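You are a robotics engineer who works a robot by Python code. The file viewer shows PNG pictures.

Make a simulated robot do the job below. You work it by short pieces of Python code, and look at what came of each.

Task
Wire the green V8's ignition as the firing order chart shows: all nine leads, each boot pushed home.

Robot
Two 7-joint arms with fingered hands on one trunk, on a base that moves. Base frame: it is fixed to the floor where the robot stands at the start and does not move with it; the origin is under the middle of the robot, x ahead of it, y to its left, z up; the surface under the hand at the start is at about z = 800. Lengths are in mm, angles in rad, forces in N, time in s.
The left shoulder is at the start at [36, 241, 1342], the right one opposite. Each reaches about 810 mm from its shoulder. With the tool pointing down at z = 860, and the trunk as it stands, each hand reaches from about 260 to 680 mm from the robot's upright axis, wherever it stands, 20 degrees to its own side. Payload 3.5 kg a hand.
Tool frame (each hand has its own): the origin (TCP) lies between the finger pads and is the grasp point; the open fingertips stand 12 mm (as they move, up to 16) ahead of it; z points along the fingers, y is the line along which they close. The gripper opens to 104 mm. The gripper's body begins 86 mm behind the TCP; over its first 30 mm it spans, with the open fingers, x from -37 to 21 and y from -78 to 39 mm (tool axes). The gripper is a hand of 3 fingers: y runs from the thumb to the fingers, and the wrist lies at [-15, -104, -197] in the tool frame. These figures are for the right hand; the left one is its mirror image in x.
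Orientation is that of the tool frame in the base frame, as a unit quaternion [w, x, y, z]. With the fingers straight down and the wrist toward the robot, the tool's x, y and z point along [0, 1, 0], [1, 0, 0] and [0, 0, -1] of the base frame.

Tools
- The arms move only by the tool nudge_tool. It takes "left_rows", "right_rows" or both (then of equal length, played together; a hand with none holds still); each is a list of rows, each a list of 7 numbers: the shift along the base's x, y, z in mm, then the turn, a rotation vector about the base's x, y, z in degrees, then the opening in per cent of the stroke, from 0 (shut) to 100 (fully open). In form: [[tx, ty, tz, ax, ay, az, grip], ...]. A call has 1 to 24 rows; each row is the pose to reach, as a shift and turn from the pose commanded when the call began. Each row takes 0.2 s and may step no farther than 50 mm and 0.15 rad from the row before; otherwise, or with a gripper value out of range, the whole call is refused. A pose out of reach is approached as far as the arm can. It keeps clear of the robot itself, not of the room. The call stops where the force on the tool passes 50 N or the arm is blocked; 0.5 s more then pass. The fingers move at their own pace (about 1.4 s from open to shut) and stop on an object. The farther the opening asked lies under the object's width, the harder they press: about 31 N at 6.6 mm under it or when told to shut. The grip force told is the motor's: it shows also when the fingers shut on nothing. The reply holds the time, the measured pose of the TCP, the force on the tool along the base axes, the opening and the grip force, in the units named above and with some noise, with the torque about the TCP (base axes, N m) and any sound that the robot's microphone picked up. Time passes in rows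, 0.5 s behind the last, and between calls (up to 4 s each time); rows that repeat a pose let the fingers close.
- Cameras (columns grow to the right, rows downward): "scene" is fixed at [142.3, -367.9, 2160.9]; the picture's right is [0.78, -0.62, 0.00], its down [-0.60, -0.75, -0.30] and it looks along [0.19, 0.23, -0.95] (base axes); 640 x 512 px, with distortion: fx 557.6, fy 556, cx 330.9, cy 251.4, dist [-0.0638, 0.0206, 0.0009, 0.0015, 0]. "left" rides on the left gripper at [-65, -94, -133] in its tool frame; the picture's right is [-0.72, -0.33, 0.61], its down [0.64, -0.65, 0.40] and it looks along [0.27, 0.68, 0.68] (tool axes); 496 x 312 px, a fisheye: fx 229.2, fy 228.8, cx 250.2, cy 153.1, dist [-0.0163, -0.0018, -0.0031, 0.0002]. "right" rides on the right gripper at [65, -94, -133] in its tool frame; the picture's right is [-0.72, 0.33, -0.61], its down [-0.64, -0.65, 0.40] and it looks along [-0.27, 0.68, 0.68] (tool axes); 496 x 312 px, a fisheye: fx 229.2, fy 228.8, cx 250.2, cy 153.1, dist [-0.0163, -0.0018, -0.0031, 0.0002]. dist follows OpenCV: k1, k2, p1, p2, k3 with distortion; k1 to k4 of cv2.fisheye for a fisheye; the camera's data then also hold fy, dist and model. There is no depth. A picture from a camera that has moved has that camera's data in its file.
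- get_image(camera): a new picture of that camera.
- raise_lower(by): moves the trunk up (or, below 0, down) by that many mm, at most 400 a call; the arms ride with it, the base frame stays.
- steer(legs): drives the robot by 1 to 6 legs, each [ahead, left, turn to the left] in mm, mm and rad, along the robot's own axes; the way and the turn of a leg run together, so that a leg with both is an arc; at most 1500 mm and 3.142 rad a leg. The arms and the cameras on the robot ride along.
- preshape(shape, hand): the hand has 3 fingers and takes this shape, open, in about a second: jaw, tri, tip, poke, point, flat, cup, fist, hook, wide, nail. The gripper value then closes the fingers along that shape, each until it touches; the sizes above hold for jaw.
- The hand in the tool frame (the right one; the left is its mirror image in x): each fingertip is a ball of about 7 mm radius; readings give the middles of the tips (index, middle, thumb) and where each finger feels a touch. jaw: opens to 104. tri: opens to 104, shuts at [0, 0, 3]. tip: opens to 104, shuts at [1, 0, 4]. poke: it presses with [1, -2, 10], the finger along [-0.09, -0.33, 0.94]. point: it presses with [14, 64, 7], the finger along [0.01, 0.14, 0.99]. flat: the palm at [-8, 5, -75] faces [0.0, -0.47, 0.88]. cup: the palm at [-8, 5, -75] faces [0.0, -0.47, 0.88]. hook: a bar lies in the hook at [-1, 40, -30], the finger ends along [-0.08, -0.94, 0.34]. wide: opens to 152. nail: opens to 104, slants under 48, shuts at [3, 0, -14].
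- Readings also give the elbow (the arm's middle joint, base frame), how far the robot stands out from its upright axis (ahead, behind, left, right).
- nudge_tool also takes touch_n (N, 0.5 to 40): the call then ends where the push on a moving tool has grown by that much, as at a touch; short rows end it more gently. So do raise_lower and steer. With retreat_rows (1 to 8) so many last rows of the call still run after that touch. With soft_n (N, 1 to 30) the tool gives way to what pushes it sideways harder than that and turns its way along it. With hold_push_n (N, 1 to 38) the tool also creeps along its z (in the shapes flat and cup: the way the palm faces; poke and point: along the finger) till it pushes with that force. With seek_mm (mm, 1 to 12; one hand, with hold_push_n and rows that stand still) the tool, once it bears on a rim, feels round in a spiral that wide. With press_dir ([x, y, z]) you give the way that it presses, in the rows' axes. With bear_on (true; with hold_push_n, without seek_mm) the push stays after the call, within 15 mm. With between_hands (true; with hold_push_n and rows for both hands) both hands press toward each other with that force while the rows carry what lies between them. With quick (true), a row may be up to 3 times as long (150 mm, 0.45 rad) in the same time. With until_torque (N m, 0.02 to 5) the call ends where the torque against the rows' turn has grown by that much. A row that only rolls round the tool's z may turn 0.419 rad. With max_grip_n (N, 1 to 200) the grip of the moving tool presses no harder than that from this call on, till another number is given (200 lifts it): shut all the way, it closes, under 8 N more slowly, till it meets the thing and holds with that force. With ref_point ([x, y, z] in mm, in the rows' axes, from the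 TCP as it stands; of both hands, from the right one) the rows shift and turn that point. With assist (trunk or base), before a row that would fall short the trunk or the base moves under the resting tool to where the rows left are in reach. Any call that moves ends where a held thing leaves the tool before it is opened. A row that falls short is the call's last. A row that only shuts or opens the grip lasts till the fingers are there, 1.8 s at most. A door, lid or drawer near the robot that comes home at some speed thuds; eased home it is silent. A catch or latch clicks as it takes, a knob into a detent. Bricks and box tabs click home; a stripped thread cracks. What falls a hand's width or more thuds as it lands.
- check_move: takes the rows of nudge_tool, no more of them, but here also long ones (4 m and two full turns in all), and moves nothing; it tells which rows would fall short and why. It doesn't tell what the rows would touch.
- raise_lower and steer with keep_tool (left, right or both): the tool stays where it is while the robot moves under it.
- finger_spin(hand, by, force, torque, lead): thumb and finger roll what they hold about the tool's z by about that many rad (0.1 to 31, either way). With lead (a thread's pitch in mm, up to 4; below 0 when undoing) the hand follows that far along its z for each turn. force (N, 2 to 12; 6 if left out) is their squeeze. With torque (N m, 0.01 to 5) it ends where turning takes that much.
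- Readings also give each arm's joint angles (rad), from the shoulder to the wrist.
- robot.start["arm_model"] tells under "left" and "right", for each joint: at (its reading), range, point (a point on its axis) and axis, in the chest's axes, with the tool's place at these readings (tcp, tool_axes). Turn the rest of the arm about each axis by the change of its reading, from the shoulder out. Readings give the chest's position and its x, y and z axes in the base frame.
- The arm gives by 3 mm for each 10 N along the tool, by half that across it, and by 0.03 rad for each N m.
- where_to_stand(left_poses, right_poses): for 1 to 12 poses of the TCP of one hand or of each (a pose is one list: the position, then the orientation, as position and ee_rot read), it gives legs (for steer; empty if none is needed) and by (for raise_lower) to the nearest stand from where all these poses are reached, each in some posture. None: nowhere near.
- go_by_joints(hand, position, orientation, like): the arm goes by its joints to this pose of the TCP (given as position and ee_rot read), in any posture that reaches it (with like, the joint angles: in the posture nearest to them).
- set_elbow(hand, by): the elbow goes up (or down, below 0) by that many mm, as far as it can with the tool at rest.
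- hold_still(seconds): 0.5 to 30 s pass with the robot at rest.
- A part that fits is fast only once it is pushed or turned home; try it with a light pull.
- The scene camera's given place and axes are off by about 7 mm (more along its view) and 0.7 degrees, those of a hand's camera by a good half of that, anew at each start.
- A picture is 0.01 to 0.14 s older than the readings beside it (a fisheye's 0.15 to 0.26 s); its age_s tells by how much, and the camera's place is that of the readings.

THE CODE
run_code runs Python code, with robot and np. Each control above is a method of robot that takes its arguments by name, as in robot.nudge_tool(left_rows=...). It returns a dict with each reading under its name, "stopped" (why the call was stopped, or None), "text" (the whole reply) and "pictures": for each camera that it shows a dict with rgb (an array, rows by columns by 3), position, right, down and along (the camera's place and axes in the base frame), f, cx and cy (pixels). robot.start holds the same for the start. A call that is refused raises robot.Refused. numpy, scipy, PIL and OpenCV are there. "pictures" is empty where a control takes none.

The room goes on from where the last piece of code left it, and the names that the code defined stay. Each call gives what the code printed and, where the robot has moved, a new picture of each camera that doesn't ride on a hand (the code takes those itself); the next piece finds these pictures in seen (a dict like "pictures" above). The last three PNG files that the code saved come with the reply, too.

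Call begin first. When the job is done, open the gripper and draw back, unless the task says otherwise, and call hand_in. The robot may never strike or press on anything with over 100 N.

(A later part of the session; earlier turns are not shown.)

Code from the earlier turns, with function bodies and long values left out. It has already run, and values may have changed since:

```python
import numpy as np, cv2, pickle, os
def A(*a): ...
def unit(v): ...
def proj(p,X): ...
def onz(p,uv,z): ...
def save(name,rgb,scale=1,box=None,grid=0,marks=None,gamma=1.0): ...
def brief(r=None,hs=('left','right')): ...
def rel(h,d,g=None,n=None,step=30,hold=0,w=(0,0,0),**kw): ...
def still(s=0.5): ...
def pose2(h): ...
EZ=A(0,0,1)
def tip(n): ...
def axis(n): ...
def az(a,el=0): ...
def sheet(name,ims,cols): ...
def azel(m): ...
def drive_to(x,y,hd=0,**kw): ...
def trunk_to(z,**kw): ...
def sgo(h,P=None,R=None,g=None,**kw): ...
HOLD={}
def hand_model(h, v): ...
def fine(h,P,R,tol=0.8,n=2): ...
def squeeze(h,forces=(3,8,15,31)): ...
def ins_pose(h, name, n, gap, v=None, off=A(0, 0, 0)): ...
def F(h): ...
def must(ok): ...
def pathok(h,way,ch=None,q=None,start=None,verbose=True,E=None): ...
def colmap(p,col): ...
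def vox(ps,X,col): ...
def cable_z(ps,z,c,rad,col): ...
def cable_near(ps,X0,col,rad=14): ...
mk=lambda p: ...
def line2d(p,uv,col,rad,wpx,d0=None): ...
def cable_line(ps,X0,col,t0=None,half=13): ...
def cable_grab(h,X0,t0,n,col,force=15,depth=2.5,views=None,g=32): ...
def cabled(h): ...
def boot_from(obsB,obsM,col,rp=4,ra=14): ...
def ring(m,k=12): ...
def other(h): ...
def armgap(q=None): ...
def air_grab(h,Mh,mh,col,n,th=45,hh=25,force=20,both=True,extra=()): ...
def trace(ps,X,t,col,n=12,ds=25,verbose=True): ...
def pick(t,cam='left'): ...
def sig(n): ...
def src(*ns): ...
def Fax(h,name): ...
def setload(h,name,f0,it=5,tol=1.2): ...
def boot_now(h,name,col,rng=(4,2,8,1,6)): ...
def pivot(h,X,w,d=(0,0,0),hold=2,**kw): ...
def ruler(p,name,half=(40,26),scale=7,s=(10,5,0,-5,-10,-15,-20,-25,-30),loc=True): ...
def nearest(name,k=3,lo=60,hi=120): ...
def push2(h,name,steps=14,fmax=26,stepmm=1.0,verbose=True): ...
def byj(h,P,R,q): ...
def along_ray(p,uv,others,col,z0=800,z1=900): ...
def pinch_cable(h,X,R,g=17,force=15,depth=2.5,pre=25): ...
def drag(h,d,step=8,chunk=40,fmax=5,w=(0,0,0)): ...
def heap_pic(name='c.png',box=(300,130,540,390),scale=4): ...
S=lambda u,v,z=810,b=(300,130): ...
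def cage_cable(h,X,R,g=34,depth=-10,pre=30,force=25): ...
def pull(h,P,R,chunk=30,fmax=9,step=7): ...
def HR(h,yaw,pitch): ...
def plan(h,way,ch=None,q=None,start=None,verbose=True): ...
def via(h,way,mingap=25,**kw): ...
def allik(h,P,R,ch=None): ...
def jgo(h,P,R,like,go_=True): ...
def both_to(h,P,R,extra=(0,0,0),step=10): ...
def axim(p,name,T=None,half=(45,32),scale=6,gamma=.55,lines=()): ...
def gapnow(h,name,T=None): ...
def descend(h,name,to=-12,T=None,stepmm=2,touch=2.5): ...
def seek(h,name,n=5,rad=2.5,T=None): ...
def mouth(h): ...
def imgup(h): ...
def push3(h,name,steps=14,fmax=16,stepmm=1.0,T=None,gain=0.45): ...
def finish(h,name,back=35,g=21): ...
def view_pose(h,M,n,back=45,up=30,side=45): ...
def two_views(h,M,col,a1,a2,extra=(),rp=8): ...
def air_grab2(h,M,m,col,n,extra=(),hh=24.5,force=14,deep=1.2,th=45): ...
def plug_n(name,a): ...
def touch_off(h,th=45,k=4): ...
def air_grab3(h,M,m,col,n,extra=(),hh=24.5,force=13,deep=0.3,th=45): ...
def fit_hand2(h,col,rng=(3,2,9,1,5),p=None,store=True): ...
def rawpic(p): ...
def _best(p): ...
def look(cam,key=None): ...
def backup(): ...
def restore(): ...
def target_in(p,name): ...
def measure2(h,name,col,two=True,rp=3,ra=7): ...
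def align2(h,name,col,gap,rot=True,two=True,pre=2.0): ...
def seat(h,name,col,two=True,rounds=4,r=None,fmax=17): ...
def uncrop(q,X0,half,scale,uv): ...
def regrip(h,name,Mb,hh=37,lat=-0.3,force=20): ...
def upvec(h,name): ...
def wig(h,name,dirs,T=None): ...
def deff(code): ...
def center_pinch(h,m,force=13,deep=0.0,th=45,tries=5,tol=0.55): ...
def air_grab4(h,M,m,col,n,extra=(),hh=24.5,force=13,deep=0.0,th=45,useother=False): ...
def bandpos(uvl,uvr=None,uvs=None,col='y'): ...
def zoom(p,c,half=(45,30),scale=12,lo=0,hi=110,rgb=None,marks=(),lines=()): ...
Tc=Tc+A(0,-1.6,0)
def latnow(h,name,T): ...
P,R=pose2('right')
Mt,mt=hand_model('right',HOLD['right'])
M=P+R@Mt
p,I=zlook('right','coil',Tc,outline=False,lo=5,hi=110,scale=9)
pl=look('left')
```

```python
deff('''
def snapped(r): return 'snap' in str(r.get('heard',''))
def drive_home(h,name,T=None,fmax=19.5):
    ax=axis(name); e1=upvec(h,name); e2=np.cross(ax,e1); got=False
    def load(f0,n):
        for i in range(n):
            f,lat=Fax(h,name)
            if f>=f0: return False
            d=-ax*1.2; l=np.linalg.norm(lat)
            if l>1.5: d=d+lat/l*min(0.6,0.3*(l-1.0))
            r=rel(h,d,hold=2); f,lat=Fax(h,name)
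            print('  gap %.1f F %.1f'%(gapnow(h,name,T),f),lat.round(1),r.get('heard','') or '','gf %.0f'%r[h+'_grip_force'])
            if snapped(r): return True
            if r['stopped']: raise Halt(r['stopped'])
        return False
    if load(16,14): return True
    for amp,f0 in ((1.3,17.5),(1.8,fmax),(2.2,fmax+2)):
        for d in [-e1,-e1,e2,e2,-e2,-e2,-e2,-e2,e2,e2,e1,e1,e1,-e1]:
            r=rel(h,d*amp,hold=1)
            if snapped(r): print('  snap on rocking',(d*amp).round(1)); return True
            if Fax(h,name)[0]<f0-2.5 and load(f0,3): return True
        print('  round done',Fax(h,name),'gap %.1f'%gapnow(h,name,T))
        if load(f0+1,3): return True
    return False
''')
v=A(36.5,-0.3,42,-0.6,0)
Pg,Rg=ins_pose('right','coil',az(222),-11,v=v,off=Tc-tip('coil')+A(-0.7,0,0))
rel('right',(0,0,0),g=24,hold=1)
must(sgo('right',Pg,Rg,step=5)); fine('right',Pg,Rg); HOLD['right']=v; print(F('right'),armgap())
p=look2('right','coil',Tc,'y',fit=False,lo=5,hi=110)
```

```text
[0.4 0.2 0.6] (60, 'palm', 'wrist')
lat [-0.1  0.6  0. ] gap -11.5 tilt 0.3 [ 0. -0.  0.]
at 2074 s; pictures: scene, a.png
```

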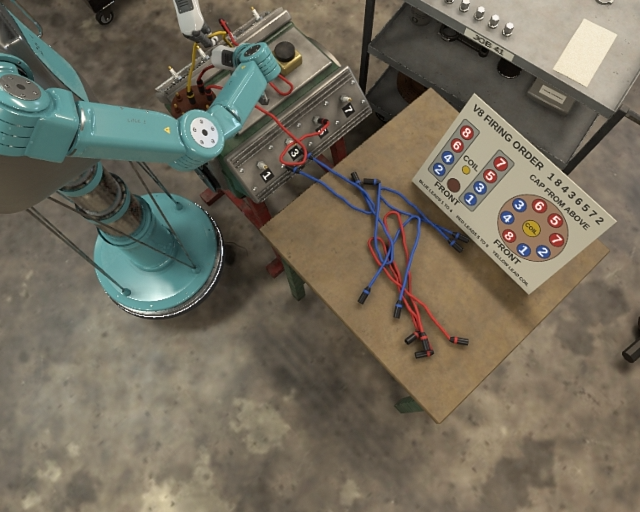

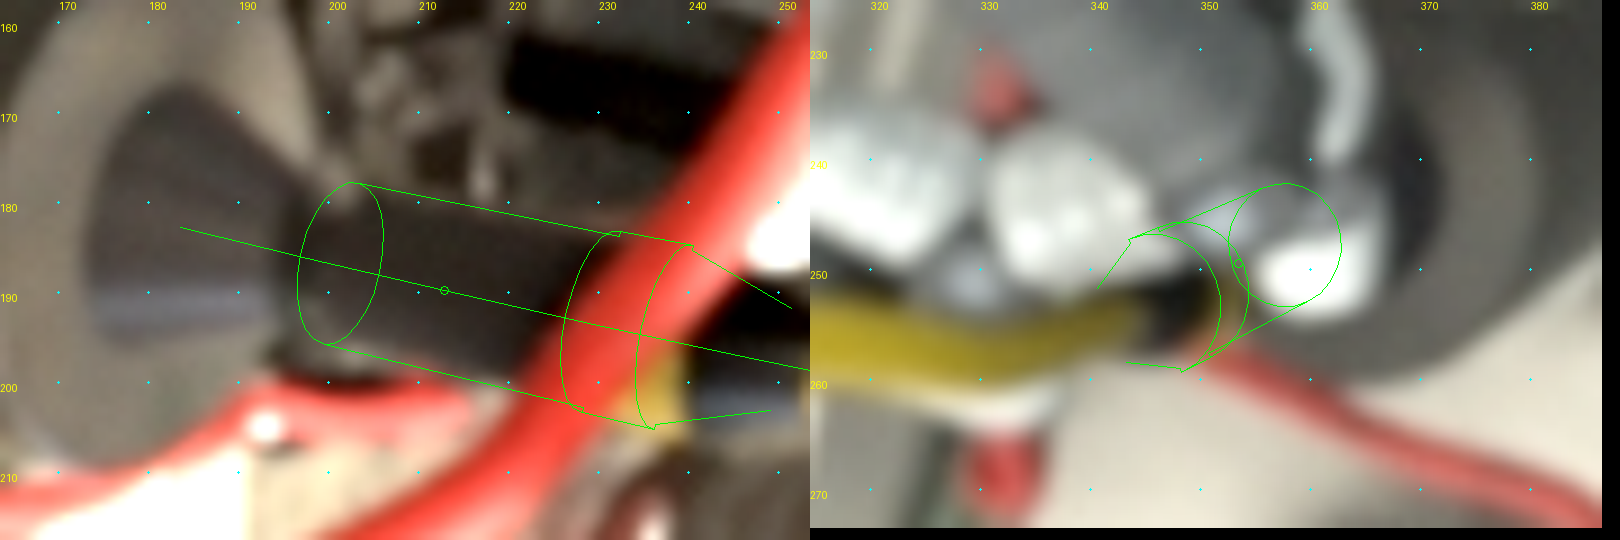

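```python
rel('right',(0.5,0.5,2.5),hold=1)
squeeze('right',(6,20)); print(Fax('right','coil'))
rel('left',(1,0,-4))
ok=drive_home('right','coil',Tc); print(ok,F('left'))
p=look2('right','coil',Tc,'y',fit=False,lo=5,hi=110)
```

```text
6 right w 9.5 gf 5.5 tips [[0.9, 12.3, 4.0], [-7.8, -3.3, -50.5], [0.3, -13.5, 2.9]] touch [[1.1, 7.8, 3.9], None, [0.7, -7.6, 1.8]]
20 right w 8.4 gf 20.4 tips [[0.9, 12.3, 4.0], [-8.0, -3.5, -57.9], [0.1, -11.9, 3.2]] touch [[1.6, 9.1, 3.4], None, [1.0, -8.3, 2.6]]
(0.38, array([-0.73,  0.58,  0.  ]))
  gap -8.8 F -0.2 [0.3 1.1 0. ]  gf 20
  gap -9.4 F 2.7 [-0.3  0.4  0. ]  gf 20
  gap -9.6 F 5.3 [-0.2  0.4  0. ]  gf 20
  gap -9.3 F 5.2 [0.3 0.9 0. ]  gf 20
  gap -10.4 F 6.8 [-0.8  0.6  0. ]  gf 20
  gap -10.7 F 8.0 [-0.7  1.7  0. ]  gf 20
  gap -11.8 F 10.6 [-0.6  0.7  0. ]  gf 20
  gap -11.8 F 11.4 [-0.7  0.7  0. ]  gf 20
  gap -12.6 F 13.8 [-1.1  0.3  0. ]  gf 20
  gap -12.7 F 15.2 [-1.  -0.2  0. ]  gf 20
  gap -12.8 F 17.4 [-1.4 -0.9  0. ]  gf 20
  round done (15.9, array([-0.6,  0. ,  0. ])) gap -14.9
  gap -14.9 F 17.9 [-1.7 -1.   0. ]  gf 20
  gap -14.6 F 18.0 [-1.3 -1.2  0. ]  gf 20
  gap -14.4 F 19.3 [-1.7 -1.1  0. ]  gf 20
  snap on rocking [-0.4 -1.8  0. ]
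True [ 0.3 -0.5  1.5]
lat [0.6 0.7 0. ] gap -17.5 tilt 0.6 [0.01 0.01 0.  ]
at 2097 s; pictures: scene, a.png
```

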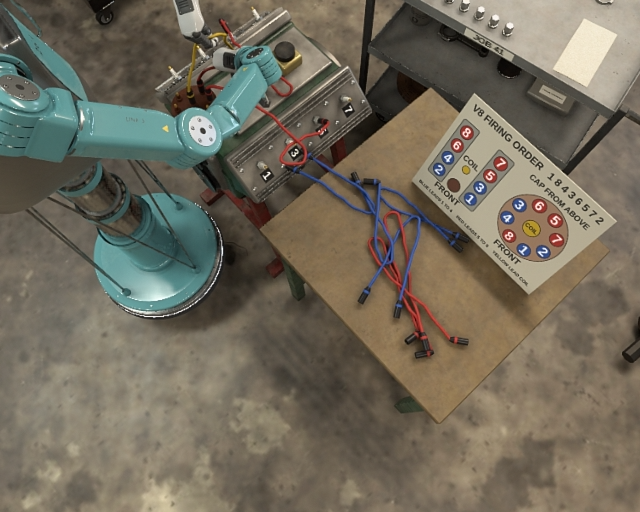

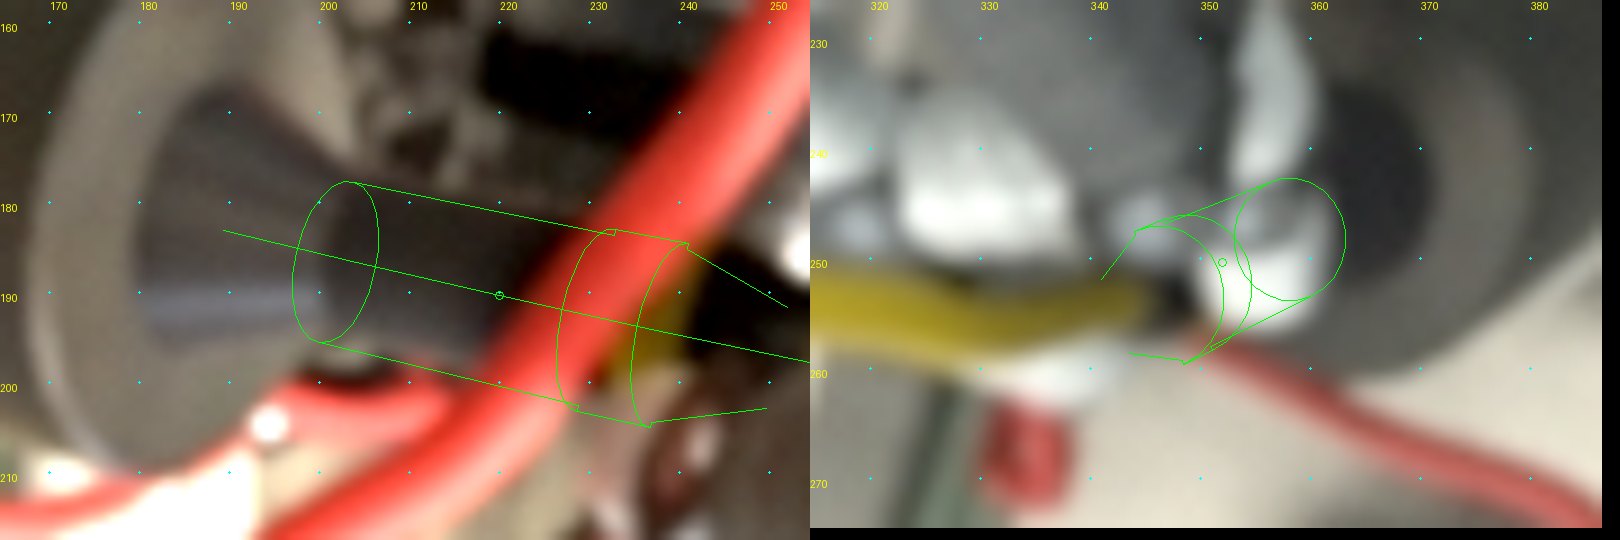

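```python
deff('''
def finish2(h,name,back=45,g=24,fhome=20.5):
    ax=axis(name); push2(h,name,steps=4,fmax=fhome,verbose=False); print('home push %.1f'%Fax(h,name)[0])
    setload(h,name,0,it=7)
    r=rel(h,ax*1.5,hold=2); print('pull %.1f'%Fax(h,name)[0],r.get('heard','')); r=rel(h,ax*1.2,hold=2); print('pull %.1f'%Fax(h,name)[0],r.get('heard',''))
    rel(h,(0,0,0),g=g,hold=4,max_grip_n=200)
    P,R=pose2(h); d=unit(-R[:,2]*0.8+0.35*ax)
    r=rel(h,d*back,n=6,touch_n=4); print('released',r['stopped'],F(h)); DONE.add(name)
''')
finish2('right','coil',back=35)
p,I=zlook('right','coil',Tc,c=proj(look('right'),Tc)[0],outline=False,lo=5,hi=130,scale=9); I.save('a.png')
rel('left',(0,0,0),g=100,hold=7,max_grip_n=200)
Pl,Rl=pose2('left'); r=rel('left',-Rl[:,2]*60,n=7,touch_n=4); print(r['stopped'],F('left'))
P,R=pose2('right'); r=rel('right',A(-15,-45,45),n=7,touch_n=4); print(r['stopped'],F('right'))
still(0.6); pl=look('left'); p=look('right'); save('b.png',np.hstack([pl['rgb'],p['rgb']]),2); brief()
```

```text
home push 21.2
pull 0.0 
pull 0.2 
released None [ 0.3 -0.7  0.7]
None [-0.7 -0.3 -0.3]
None [0.3 0.6 0.7]
L [ 406.9  431.7 1190.3] F [-0.8, 0.0, -0.2] T [0.02, 0.03, 0.0] w 99.4 gf 0.1 q [1.075, 0.246, -1.189, 1.609, 1.4, -1.243, -1.08]
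R [ 461.8  389.1 1076. ] F [0.4, 0.3, -0.8] T [-0.03, 0.01, -0.01] w 25.5 gf 0.1 q [0.735, 0.675, -1.063, 1.449, -1.299, 0.949, 0.88]
  t 2118.5 stopped None base [7.5, 487.5, 0.017] chest [9.9, 487.0, 1471.8] {'left_mean force': [0.49, -0.29, -0.08], 'right_mean force': [-0.22, 0.25, -0.26]}
at 2118 s; pictures: scene, a.png, b.png
```

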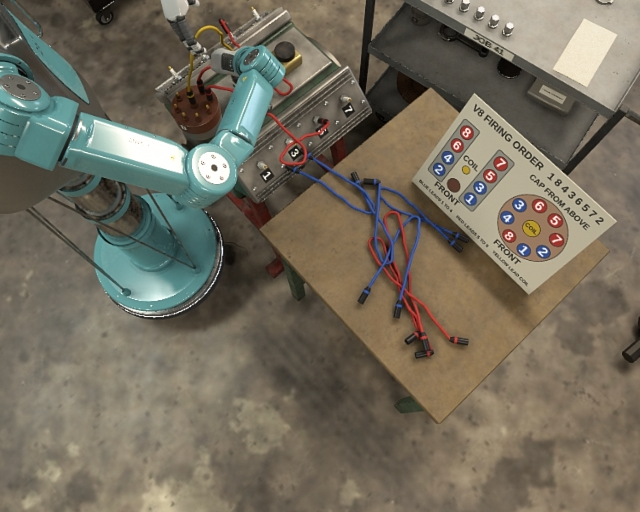

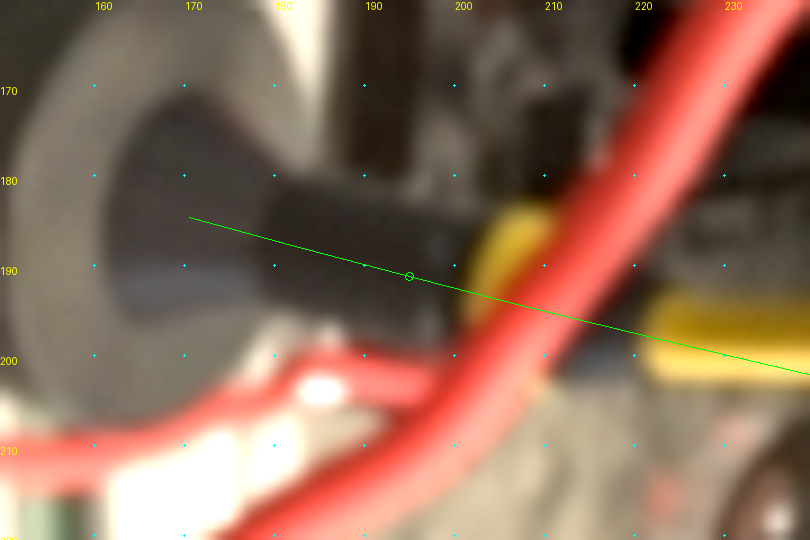

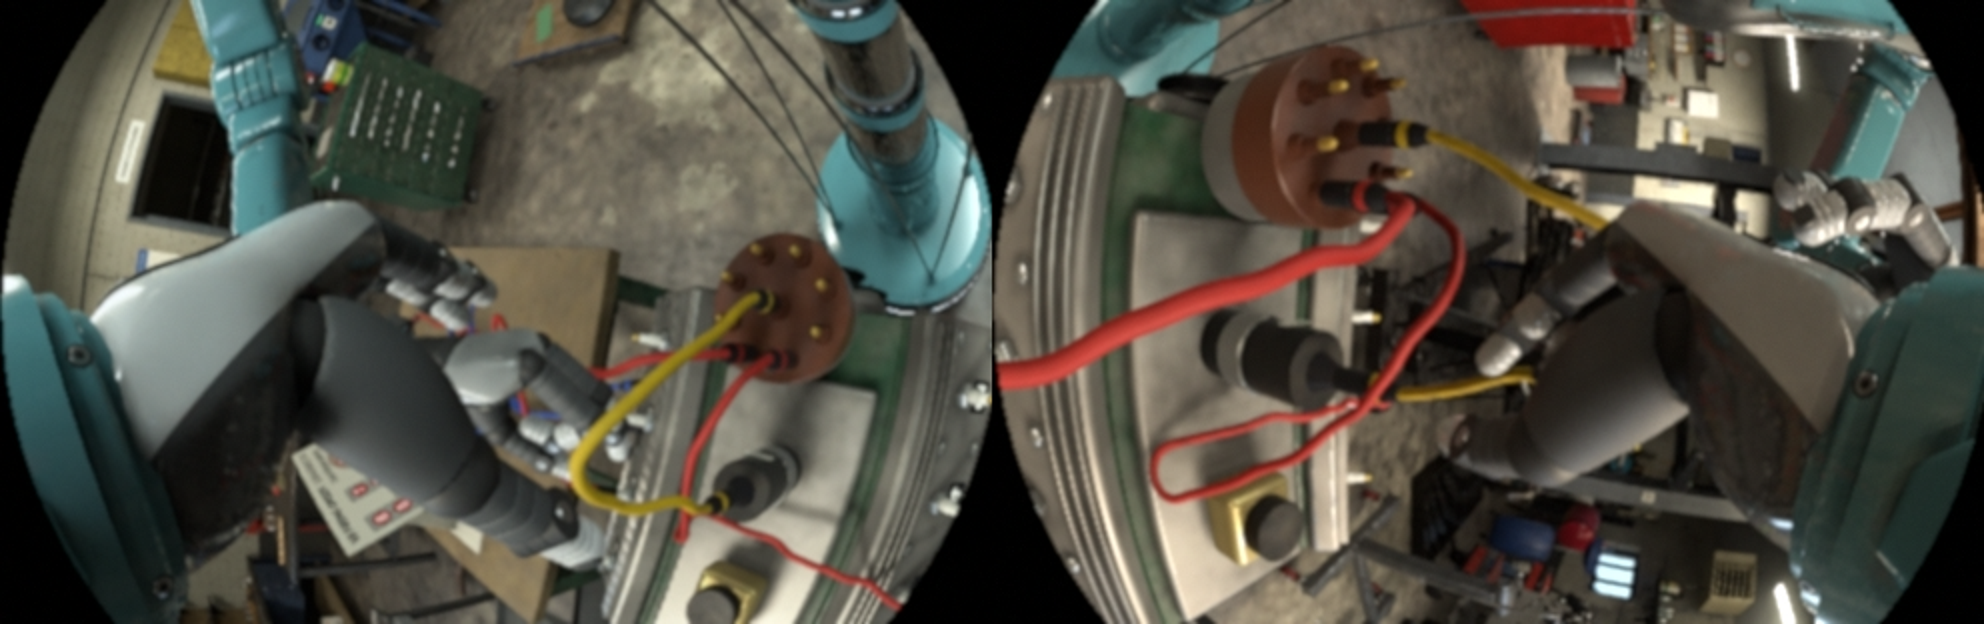

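```python
Pl,Rl=pose2('left'); via('left',[(A(385,520,1250),HR('left',-70,25))],g=40)
P,R=pose2('right'); via('right',[(A(400,280,1170),R)],g=30)
drive_to(0,200); brief(); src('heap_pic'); heap_pic('c.png',box=(260,130,500,380),scale=5)
```

```text
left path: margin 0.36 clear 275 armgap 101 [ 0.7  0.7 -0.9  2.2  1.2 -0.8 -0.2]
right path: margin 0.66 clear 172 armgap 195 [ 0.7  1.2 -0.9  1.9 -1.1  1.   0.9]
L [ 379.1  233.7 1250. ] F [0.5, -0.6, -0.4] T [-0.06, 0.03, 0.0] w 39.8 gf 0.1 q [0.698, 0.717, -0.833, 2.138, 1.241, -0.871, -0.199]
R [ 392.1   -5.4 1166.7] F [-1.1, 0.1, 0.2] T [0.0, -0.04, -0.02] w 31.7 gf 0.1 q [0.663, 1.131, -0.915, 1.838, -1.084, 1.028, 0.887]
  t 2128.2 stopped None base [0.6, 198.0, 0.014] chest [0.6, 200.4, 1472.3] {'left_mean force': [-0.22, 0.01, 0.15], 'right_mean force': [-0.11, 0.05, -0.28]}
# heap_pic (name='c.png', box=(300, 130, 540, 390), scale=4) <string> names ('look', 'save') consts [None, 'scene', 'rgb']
at 2128 s; pictures: scene, c.png
```

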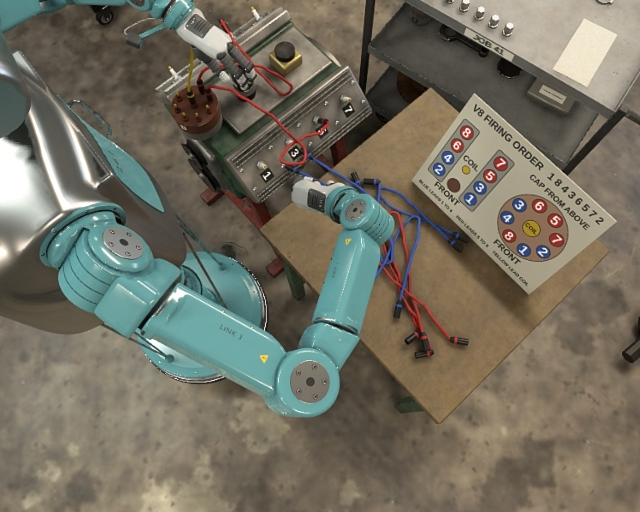

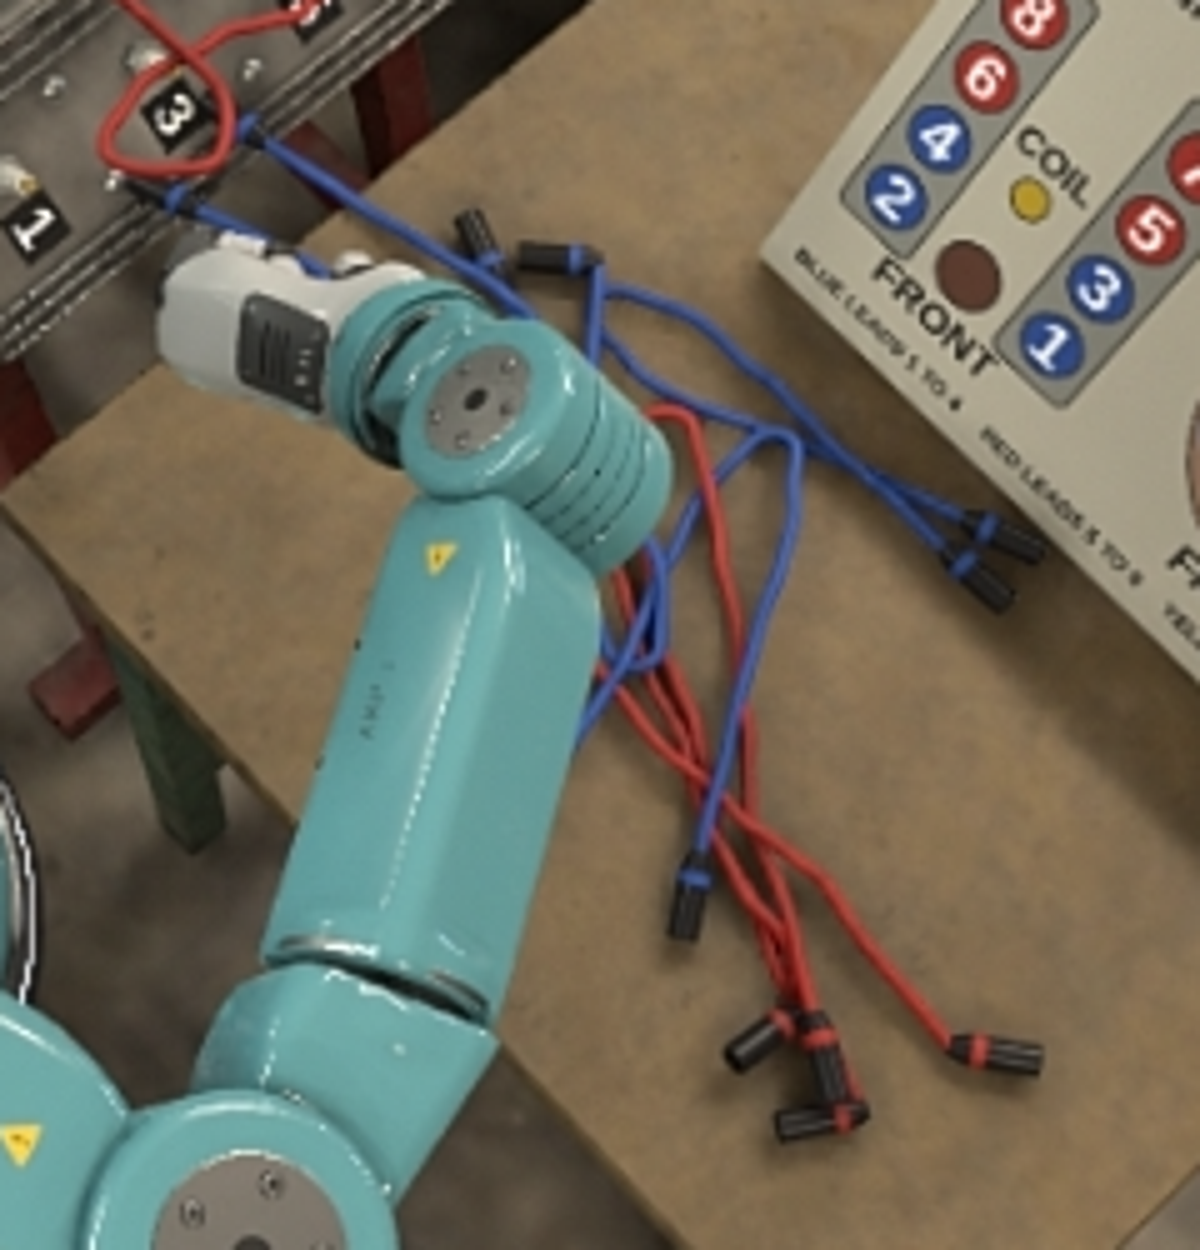

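```python
drive_to(-60,420); sc=look('scene'); save('c.png',sc['rgb'],6,box=(280,140,480,365),grid=10)
pr=look('right'); pl=look('left')
```

```text
at 2131 s; pictures: scene, c.png
```

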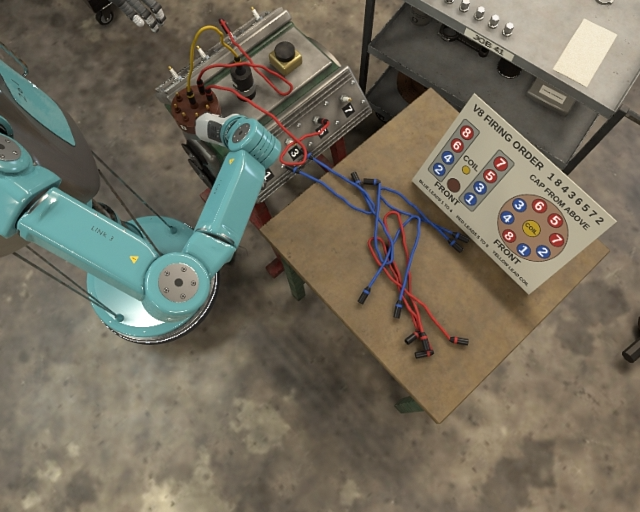

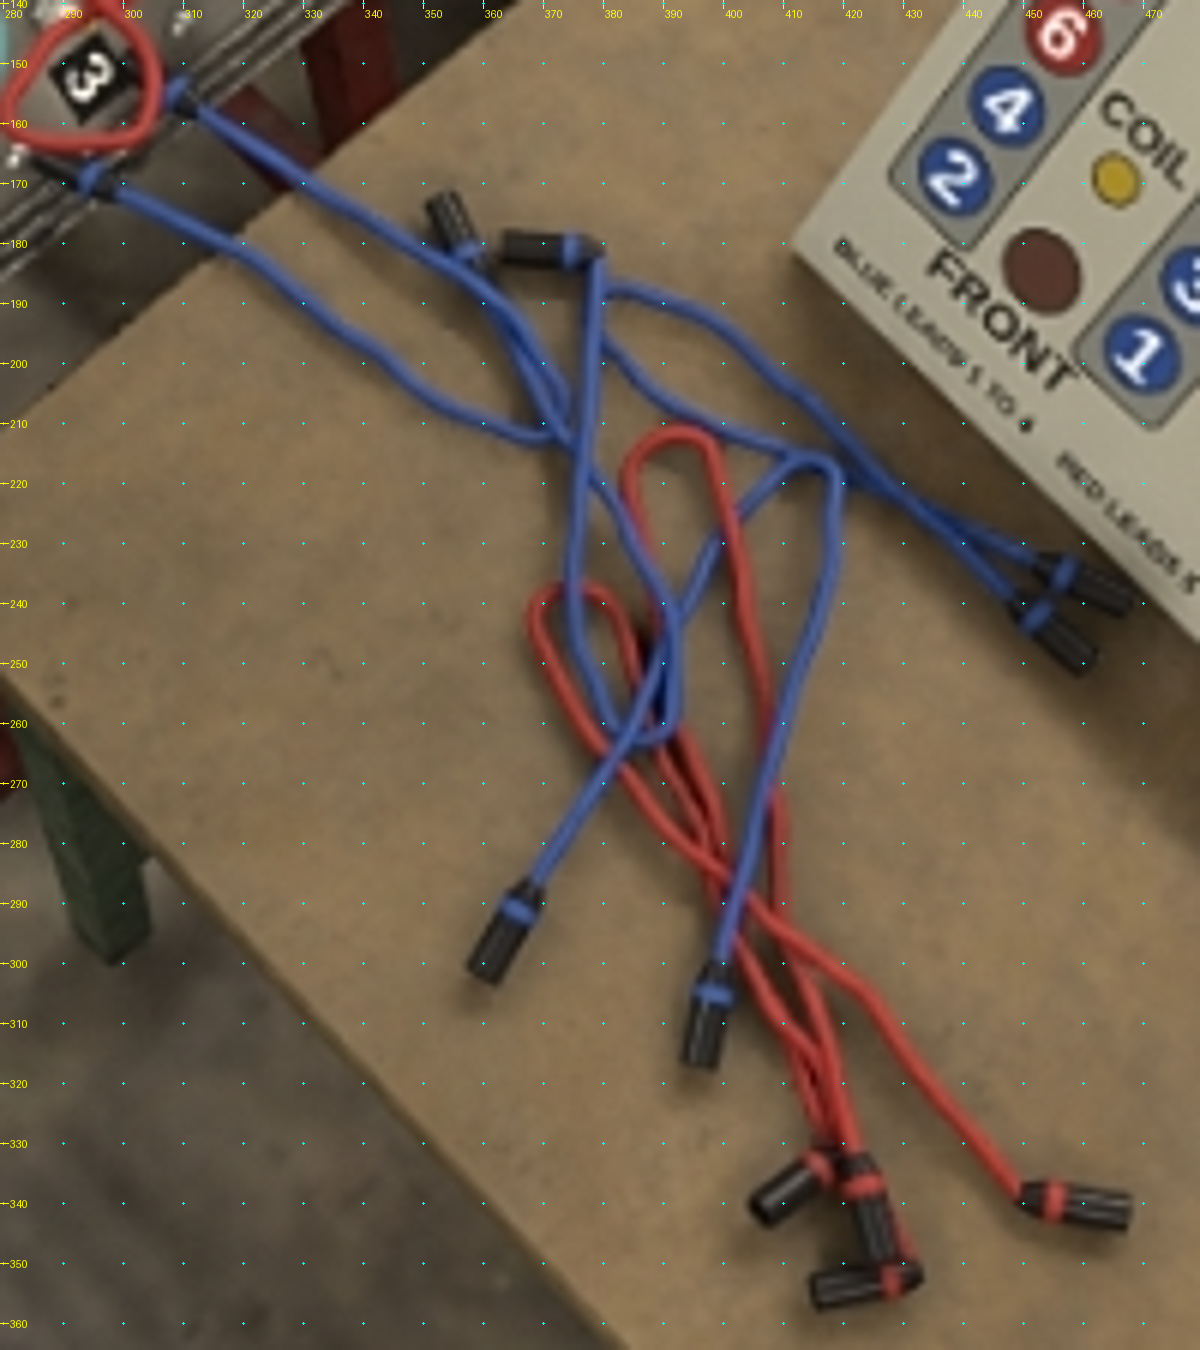

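```python
def plen(uvs,z=803.5):
    X=np.array([onz(sc,u,z).ravel() for u in uvs]); return X, np.r_[0,np.cumsum(np.linalg.norm(np.diff(X,axis=0),axis=1))]
X,s=plen([(298,171),(310,177),(321,183),(333,193),(342,198),(352,206),(362,211),(369,212.5),(374,210),(371,203),(365,193),(358,186),(345,178),(330,169),(313,158)]); print(np.c_[X,s].round())
for nm,uvs in dict(B=[(399,299),(406,270),(412,250),(418,232),(419,220),(414,216),(408,219),(400,228),(392,243),(384,262),(369,287)],A=[(378,183),(377,210),(375,240),(379,256),(386,263),(391,258),(391,243),(380,222),(370,205),(360,186)],D=[(448,238),(425,218),(400,195),(384,187),(378,191),(385,203),(400,211),(425,221),(451,233)]).items(): print(nm,plen(uvs)[1][-1])
drive_to(30,-60); trunk_to(1400); brief()
```

```text
[[465. 185. 804.   0.]
 [479. 151. 804.  37.]
 [491. 119. 804.  71.]
 [498.  77. 804. 114.]
 [508.  51. 804. 141.]
 [514.  17. 804. 176.]
 [526. -10. 804. 205.]
 [538. -24. 804. 224.]
 [552. -27. 804. 239.]
 [559.  -7. 804. 260.]
 [564.  25. 804. 292.]
 [563.  52. 804. 319.]
 [550.  91. 804. 360.]
 [535. 136. 804. 408.]
 [520. 190. 803. 464.]]
B 463.83681387650216
A 464.1595596189205
D 462.1698979310106
L [ 416.7  -11.4 1176.6] F [0.3, -1.0, -0.4] T [0.0, -0.01, 0.02] w 39.8 gf 0.1 q [0.702, 0.724, -0.831, 2.157, 1.229, -0.869, -0.188]
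R [ 429.1 -251.8 1094.7] F [0.3, -1.0, 0.1] T [0.01, 0.0, 0.01] w 31.7 gf 0.3 q [0.607, 1.126, -0.836, 1.859, -1.115, 1.044, 0.904]
  t 2137.0 stopped None base [35.2, -47.4, 0.008] chest [42.6, -42.5, 1400.8] {}
at 2137 s; pictures: scene
```

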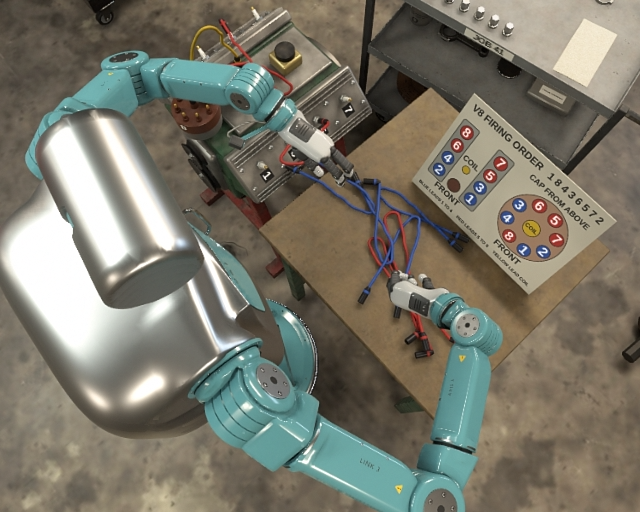

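```python
Rl=HR('left',12,20); X0=A(497,85,806)
print(allik('left',X0,Rl)[:3])
P,R=pose2('right'); via('right',[(A(400,-330,1080),R)])
via('left',[(A(450,60,1050),HR('left',-20,22)),(X0-Rl[:,2]*90,Rl)],g=40); trunk_to(1330,keep_tool='left'); still(0.7)
pl=look('left'); save('b.png',pl['rgb'],3,box=(130,60,480,312),marks=proj(pl,X)); brief()
```

```text
[(array([ 0.36,  0.17, -1.1 ,  0.99, -0.8 , -0.88,  1.82]), 0.57, 62, 300), (array([ 0.13, -0.05, -0.46,  0.99, -1.2 , -0.59,  1.55]), 0.35, 62, 300), (array([ 0.1 , -0.15, -0.27,  0.99,  1.8 ,  0.49, -1.66]), 0.26, 62, 300)]
right path: margin 0.68 clear 314 armgap 273 [ 0.4  1.3 -0.8  1.8 -0.9  1.1  0.6]
left path: margin 0.27 clear 147 armgap 300 [-0.   0.1 -0.6  1.6 -0.8 -0.9  1.2]
  off left 4.4 mm 0.3 deg
L [468.6  76.5 893.2] F [-0.4, -0.2, 0.1] T [0.0, -0.02, -0.02] w 39.8 gf 0.2 q [0.049, 0.202, -0.709, 1.85, -0.689, -1.15, 1.072]
R [ 399.  -329.5 1009.8] F [-0.3, -0.2, -0.4] T [0.0, 0.0, -0.01] w 31.7 gf 0.1 q [0.37, 1.34, -0.693, 1.829, -0.899, 1.065, 0.593]
  t 2147.8 stopped None base [35.3, -47.4, 0.008] chest [52.7, -43.3, 1331.3] {'left_mean force': [0.38, -0.38, 0.09], 'right_mean force': [-0.12, 0.0, -0.05]}
at 2148 s; pictures: scene, b.png
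```

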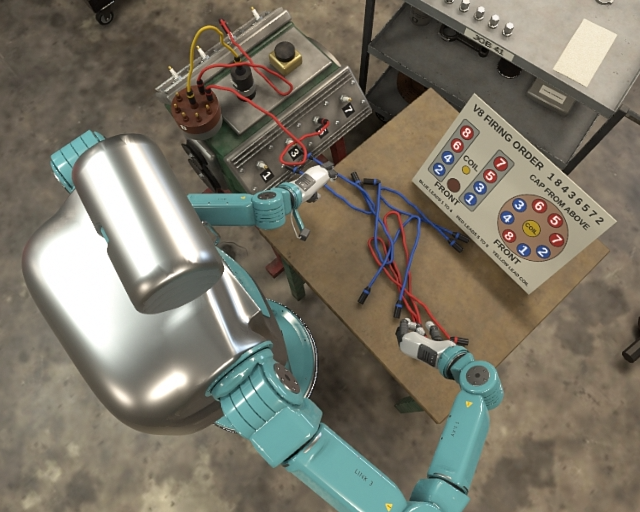

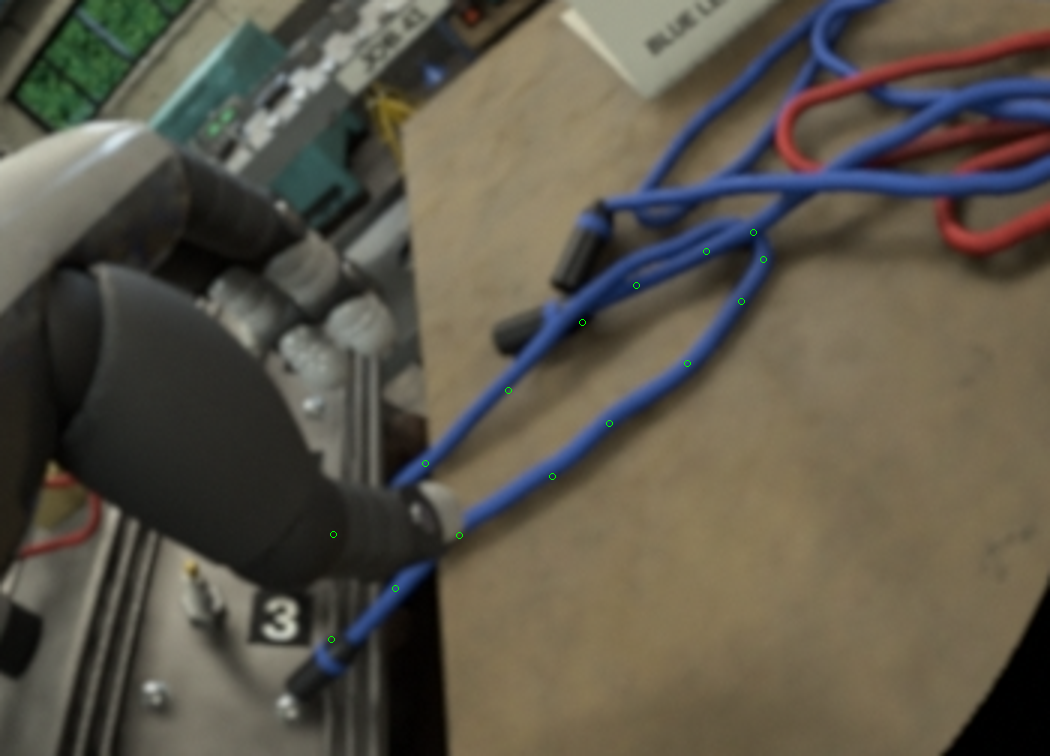

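```python
sc=look('scene')
Xb,tb,info=cable_line([pl,sc0] if 'sc0' in globals() else [pl,seen['scene']],A(497,86,804),'b',t0=unit(A(0.2,-1,0)),half=9) if False else (None,None,None)
u,d,s_=line2d(pl,proj(pl,A(497,86,803.5))[0],'b',11,7)
Xb=onz(pl,u,803.5).ravel(); Xb2=onz(pl,u+d*8,803.5).ravel(); print(Xb,azel(unit(Xb2-Xb)))
Rl=HR('left',12,8)
via('left',[(A(Xb[0]-6,Xb[1],850),Rl)],g=22); still(0.6); pl=look('left')
u,d,s_=line2d(pl,proj(pl,Xb+A(3,-15,0))[0],'b',10,9); X2=onz(pl,u,803.5).ravel(); X3=onz(pl,u+d*8,803.5).ravel(); t=unit(X3-X2); Xb=X2+t*((Xb-X2)@t); print(Xb,azel(t))
save('b.png',pl['rgb'],4,box=(200,120,400,300),marks=proj(pl,Xb)); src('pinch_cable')
```

```text
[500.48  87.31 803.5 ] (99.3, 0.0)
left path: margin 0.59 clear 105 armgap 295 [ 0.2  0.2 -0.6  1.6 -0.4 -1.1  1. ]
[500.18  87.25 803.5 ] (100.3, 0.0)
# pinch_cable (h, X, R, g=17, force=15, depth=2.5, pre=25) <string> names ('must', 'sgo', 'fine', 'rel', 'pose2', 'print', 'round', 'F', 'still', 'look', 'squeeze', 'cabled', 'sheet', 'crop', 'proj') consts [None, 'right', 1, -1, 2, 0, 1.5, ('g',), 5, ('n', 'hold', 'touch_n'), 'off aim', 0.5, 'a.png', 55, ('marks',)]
at 2149 s; pictures: scene, b.png
```

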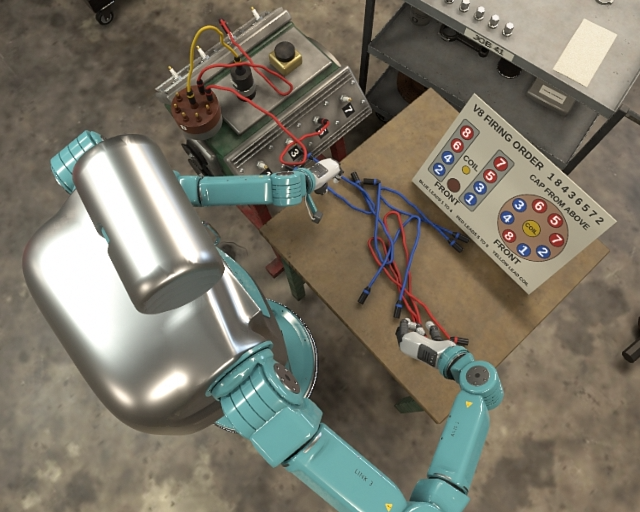

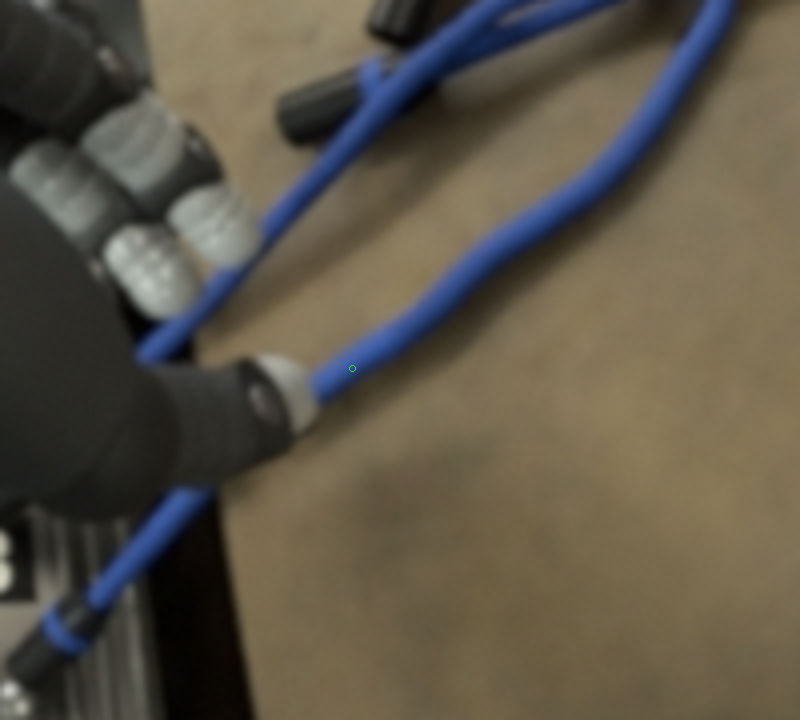

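```python
deff('''
def table_pinch(h,X,R,g=20,force=15):
    must(sgo(h,A(X[0],X[1],826),R,g=g,step=10)); fine(h,A(X[0],X[1],826),R)
    r=rel(h,(0,0,-20),n=10,hold=1,touch_n=2.5); print(r['stopped'],pose2(h)[0].round(1),F(h))
    f=F(h)[2]
    if f>2.5: rel(h,(0,0,0.3*(f-1.5)),hold=1)
    squeeze(h,(force,)); still(0.5); print(F(h)); cabled(h)
''')
Rl=HR('left',10,1)
table_pinch('left',Xb,Rl)
P,R=pose2('left'); pull('left',P+A(0,5,25),R,chunk=13,fmax=4)
pl=look('left'); save('b.png',pl['rgb'],3,box=(170,60,480,312))
```

```text
STOPPED: stopped in row 9 (left hand): the force on the tool changed by as much as was asked; the commanded pose now lies on the row's line, as far along as the tool got
stopped in row 9 (left hand): the force on the tool changed by as much as was asked; the commanded pose now lies on the row's line, as far along as the tool got [501.   88.5 811.3] [-0.3  0.5  0.6]
15 left w 0.0 gf 15.0 tips [[-1.9, 4.9, 3.9], [11.2, 2.7, 4.1], [3.5, -11.4, 4.5]] touch [None, None, [0.6, -16.9, 12.7]]
[ 1.   -1.99  1.52]
left tip spread 15.2 gf 14.4
[501.  93. 825.] [ 0.4 -1.6  0.4] [0.4 0.1 0.3] sp 15.2  77
[502.  92. 838.] [ 0.  -0.6 -0.4] [-0.7 -0.  -0.1] sp 15.2  90
at 2158 s; pictures: scene, b.png
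```

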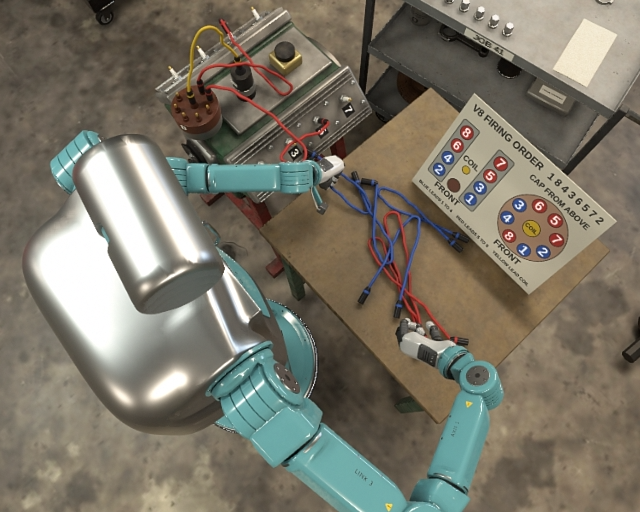

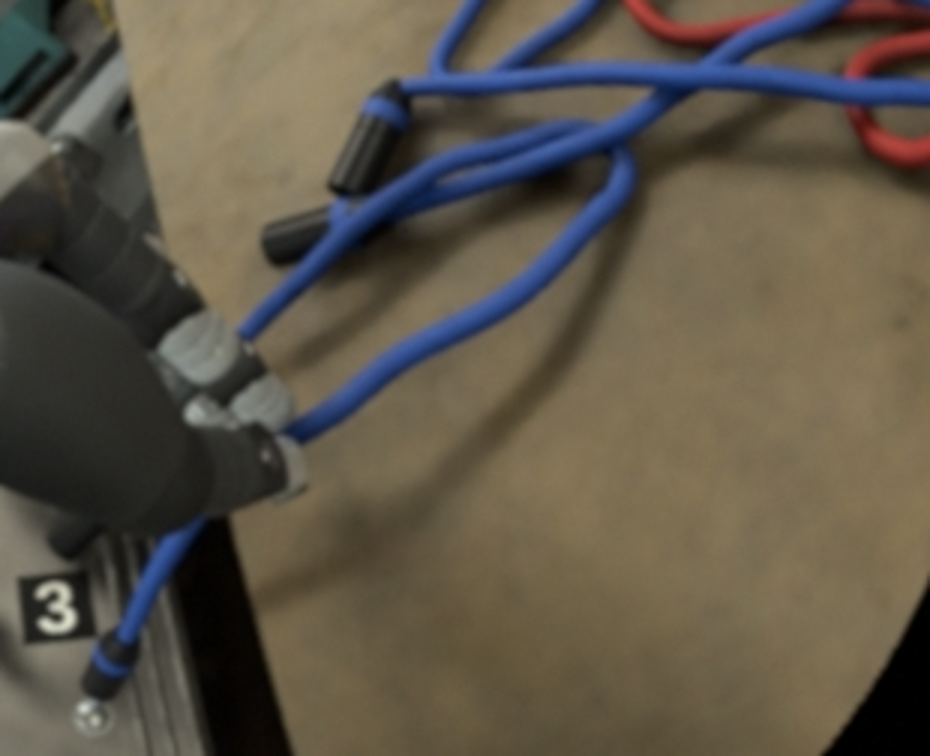

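```python
P,R=pose2('left'); ok=pull('left',A(480,105,900),R,chunk=22,fmax=4); p1=look('left')
ok=ok and pull('left',A(455,115,960),R,chunk=22,fmax=4)
pl=look('left'); save('b.png',np.hstack([p1['rgb'],pl['rgb']]),2); heap_pic('c.png',box=(270,120,470,320),scale=4)
```

```text
[496.  95. 853.] [ 0.1 -0.9 -0.3] [-0.3  0.2  0. ] sp 15.2  106
[492.  97. 868.] [-0.1 -0.4 -0.7] [ 0.2  0.2 -0.2] sp 15.2  121
[484. 101. 884.] [ 0.   0.  -0.4] [ 0.3 -0.4  0.4] sp 15.2  137
[480. 106. 900.] [-0.2 -0.3 -0.9] [0.  0.1 0.4] sp 15.2  147
[472. 107. 920.] [-0.  -0.5 -1. ] [ 0.  -0.1  0.5] sp 15.2  155
[464. 112. 939.] [-0.1  0.2 -0.8] [-0.   0.1  0.3] sp 15.2  153
[456. 115. 960.] [ 0.3  0.3 -0.6] [ 0.  -0.4 -0.2] sp 15.2  151
at 2170 s; pictures: scene, b.png, c.png
```

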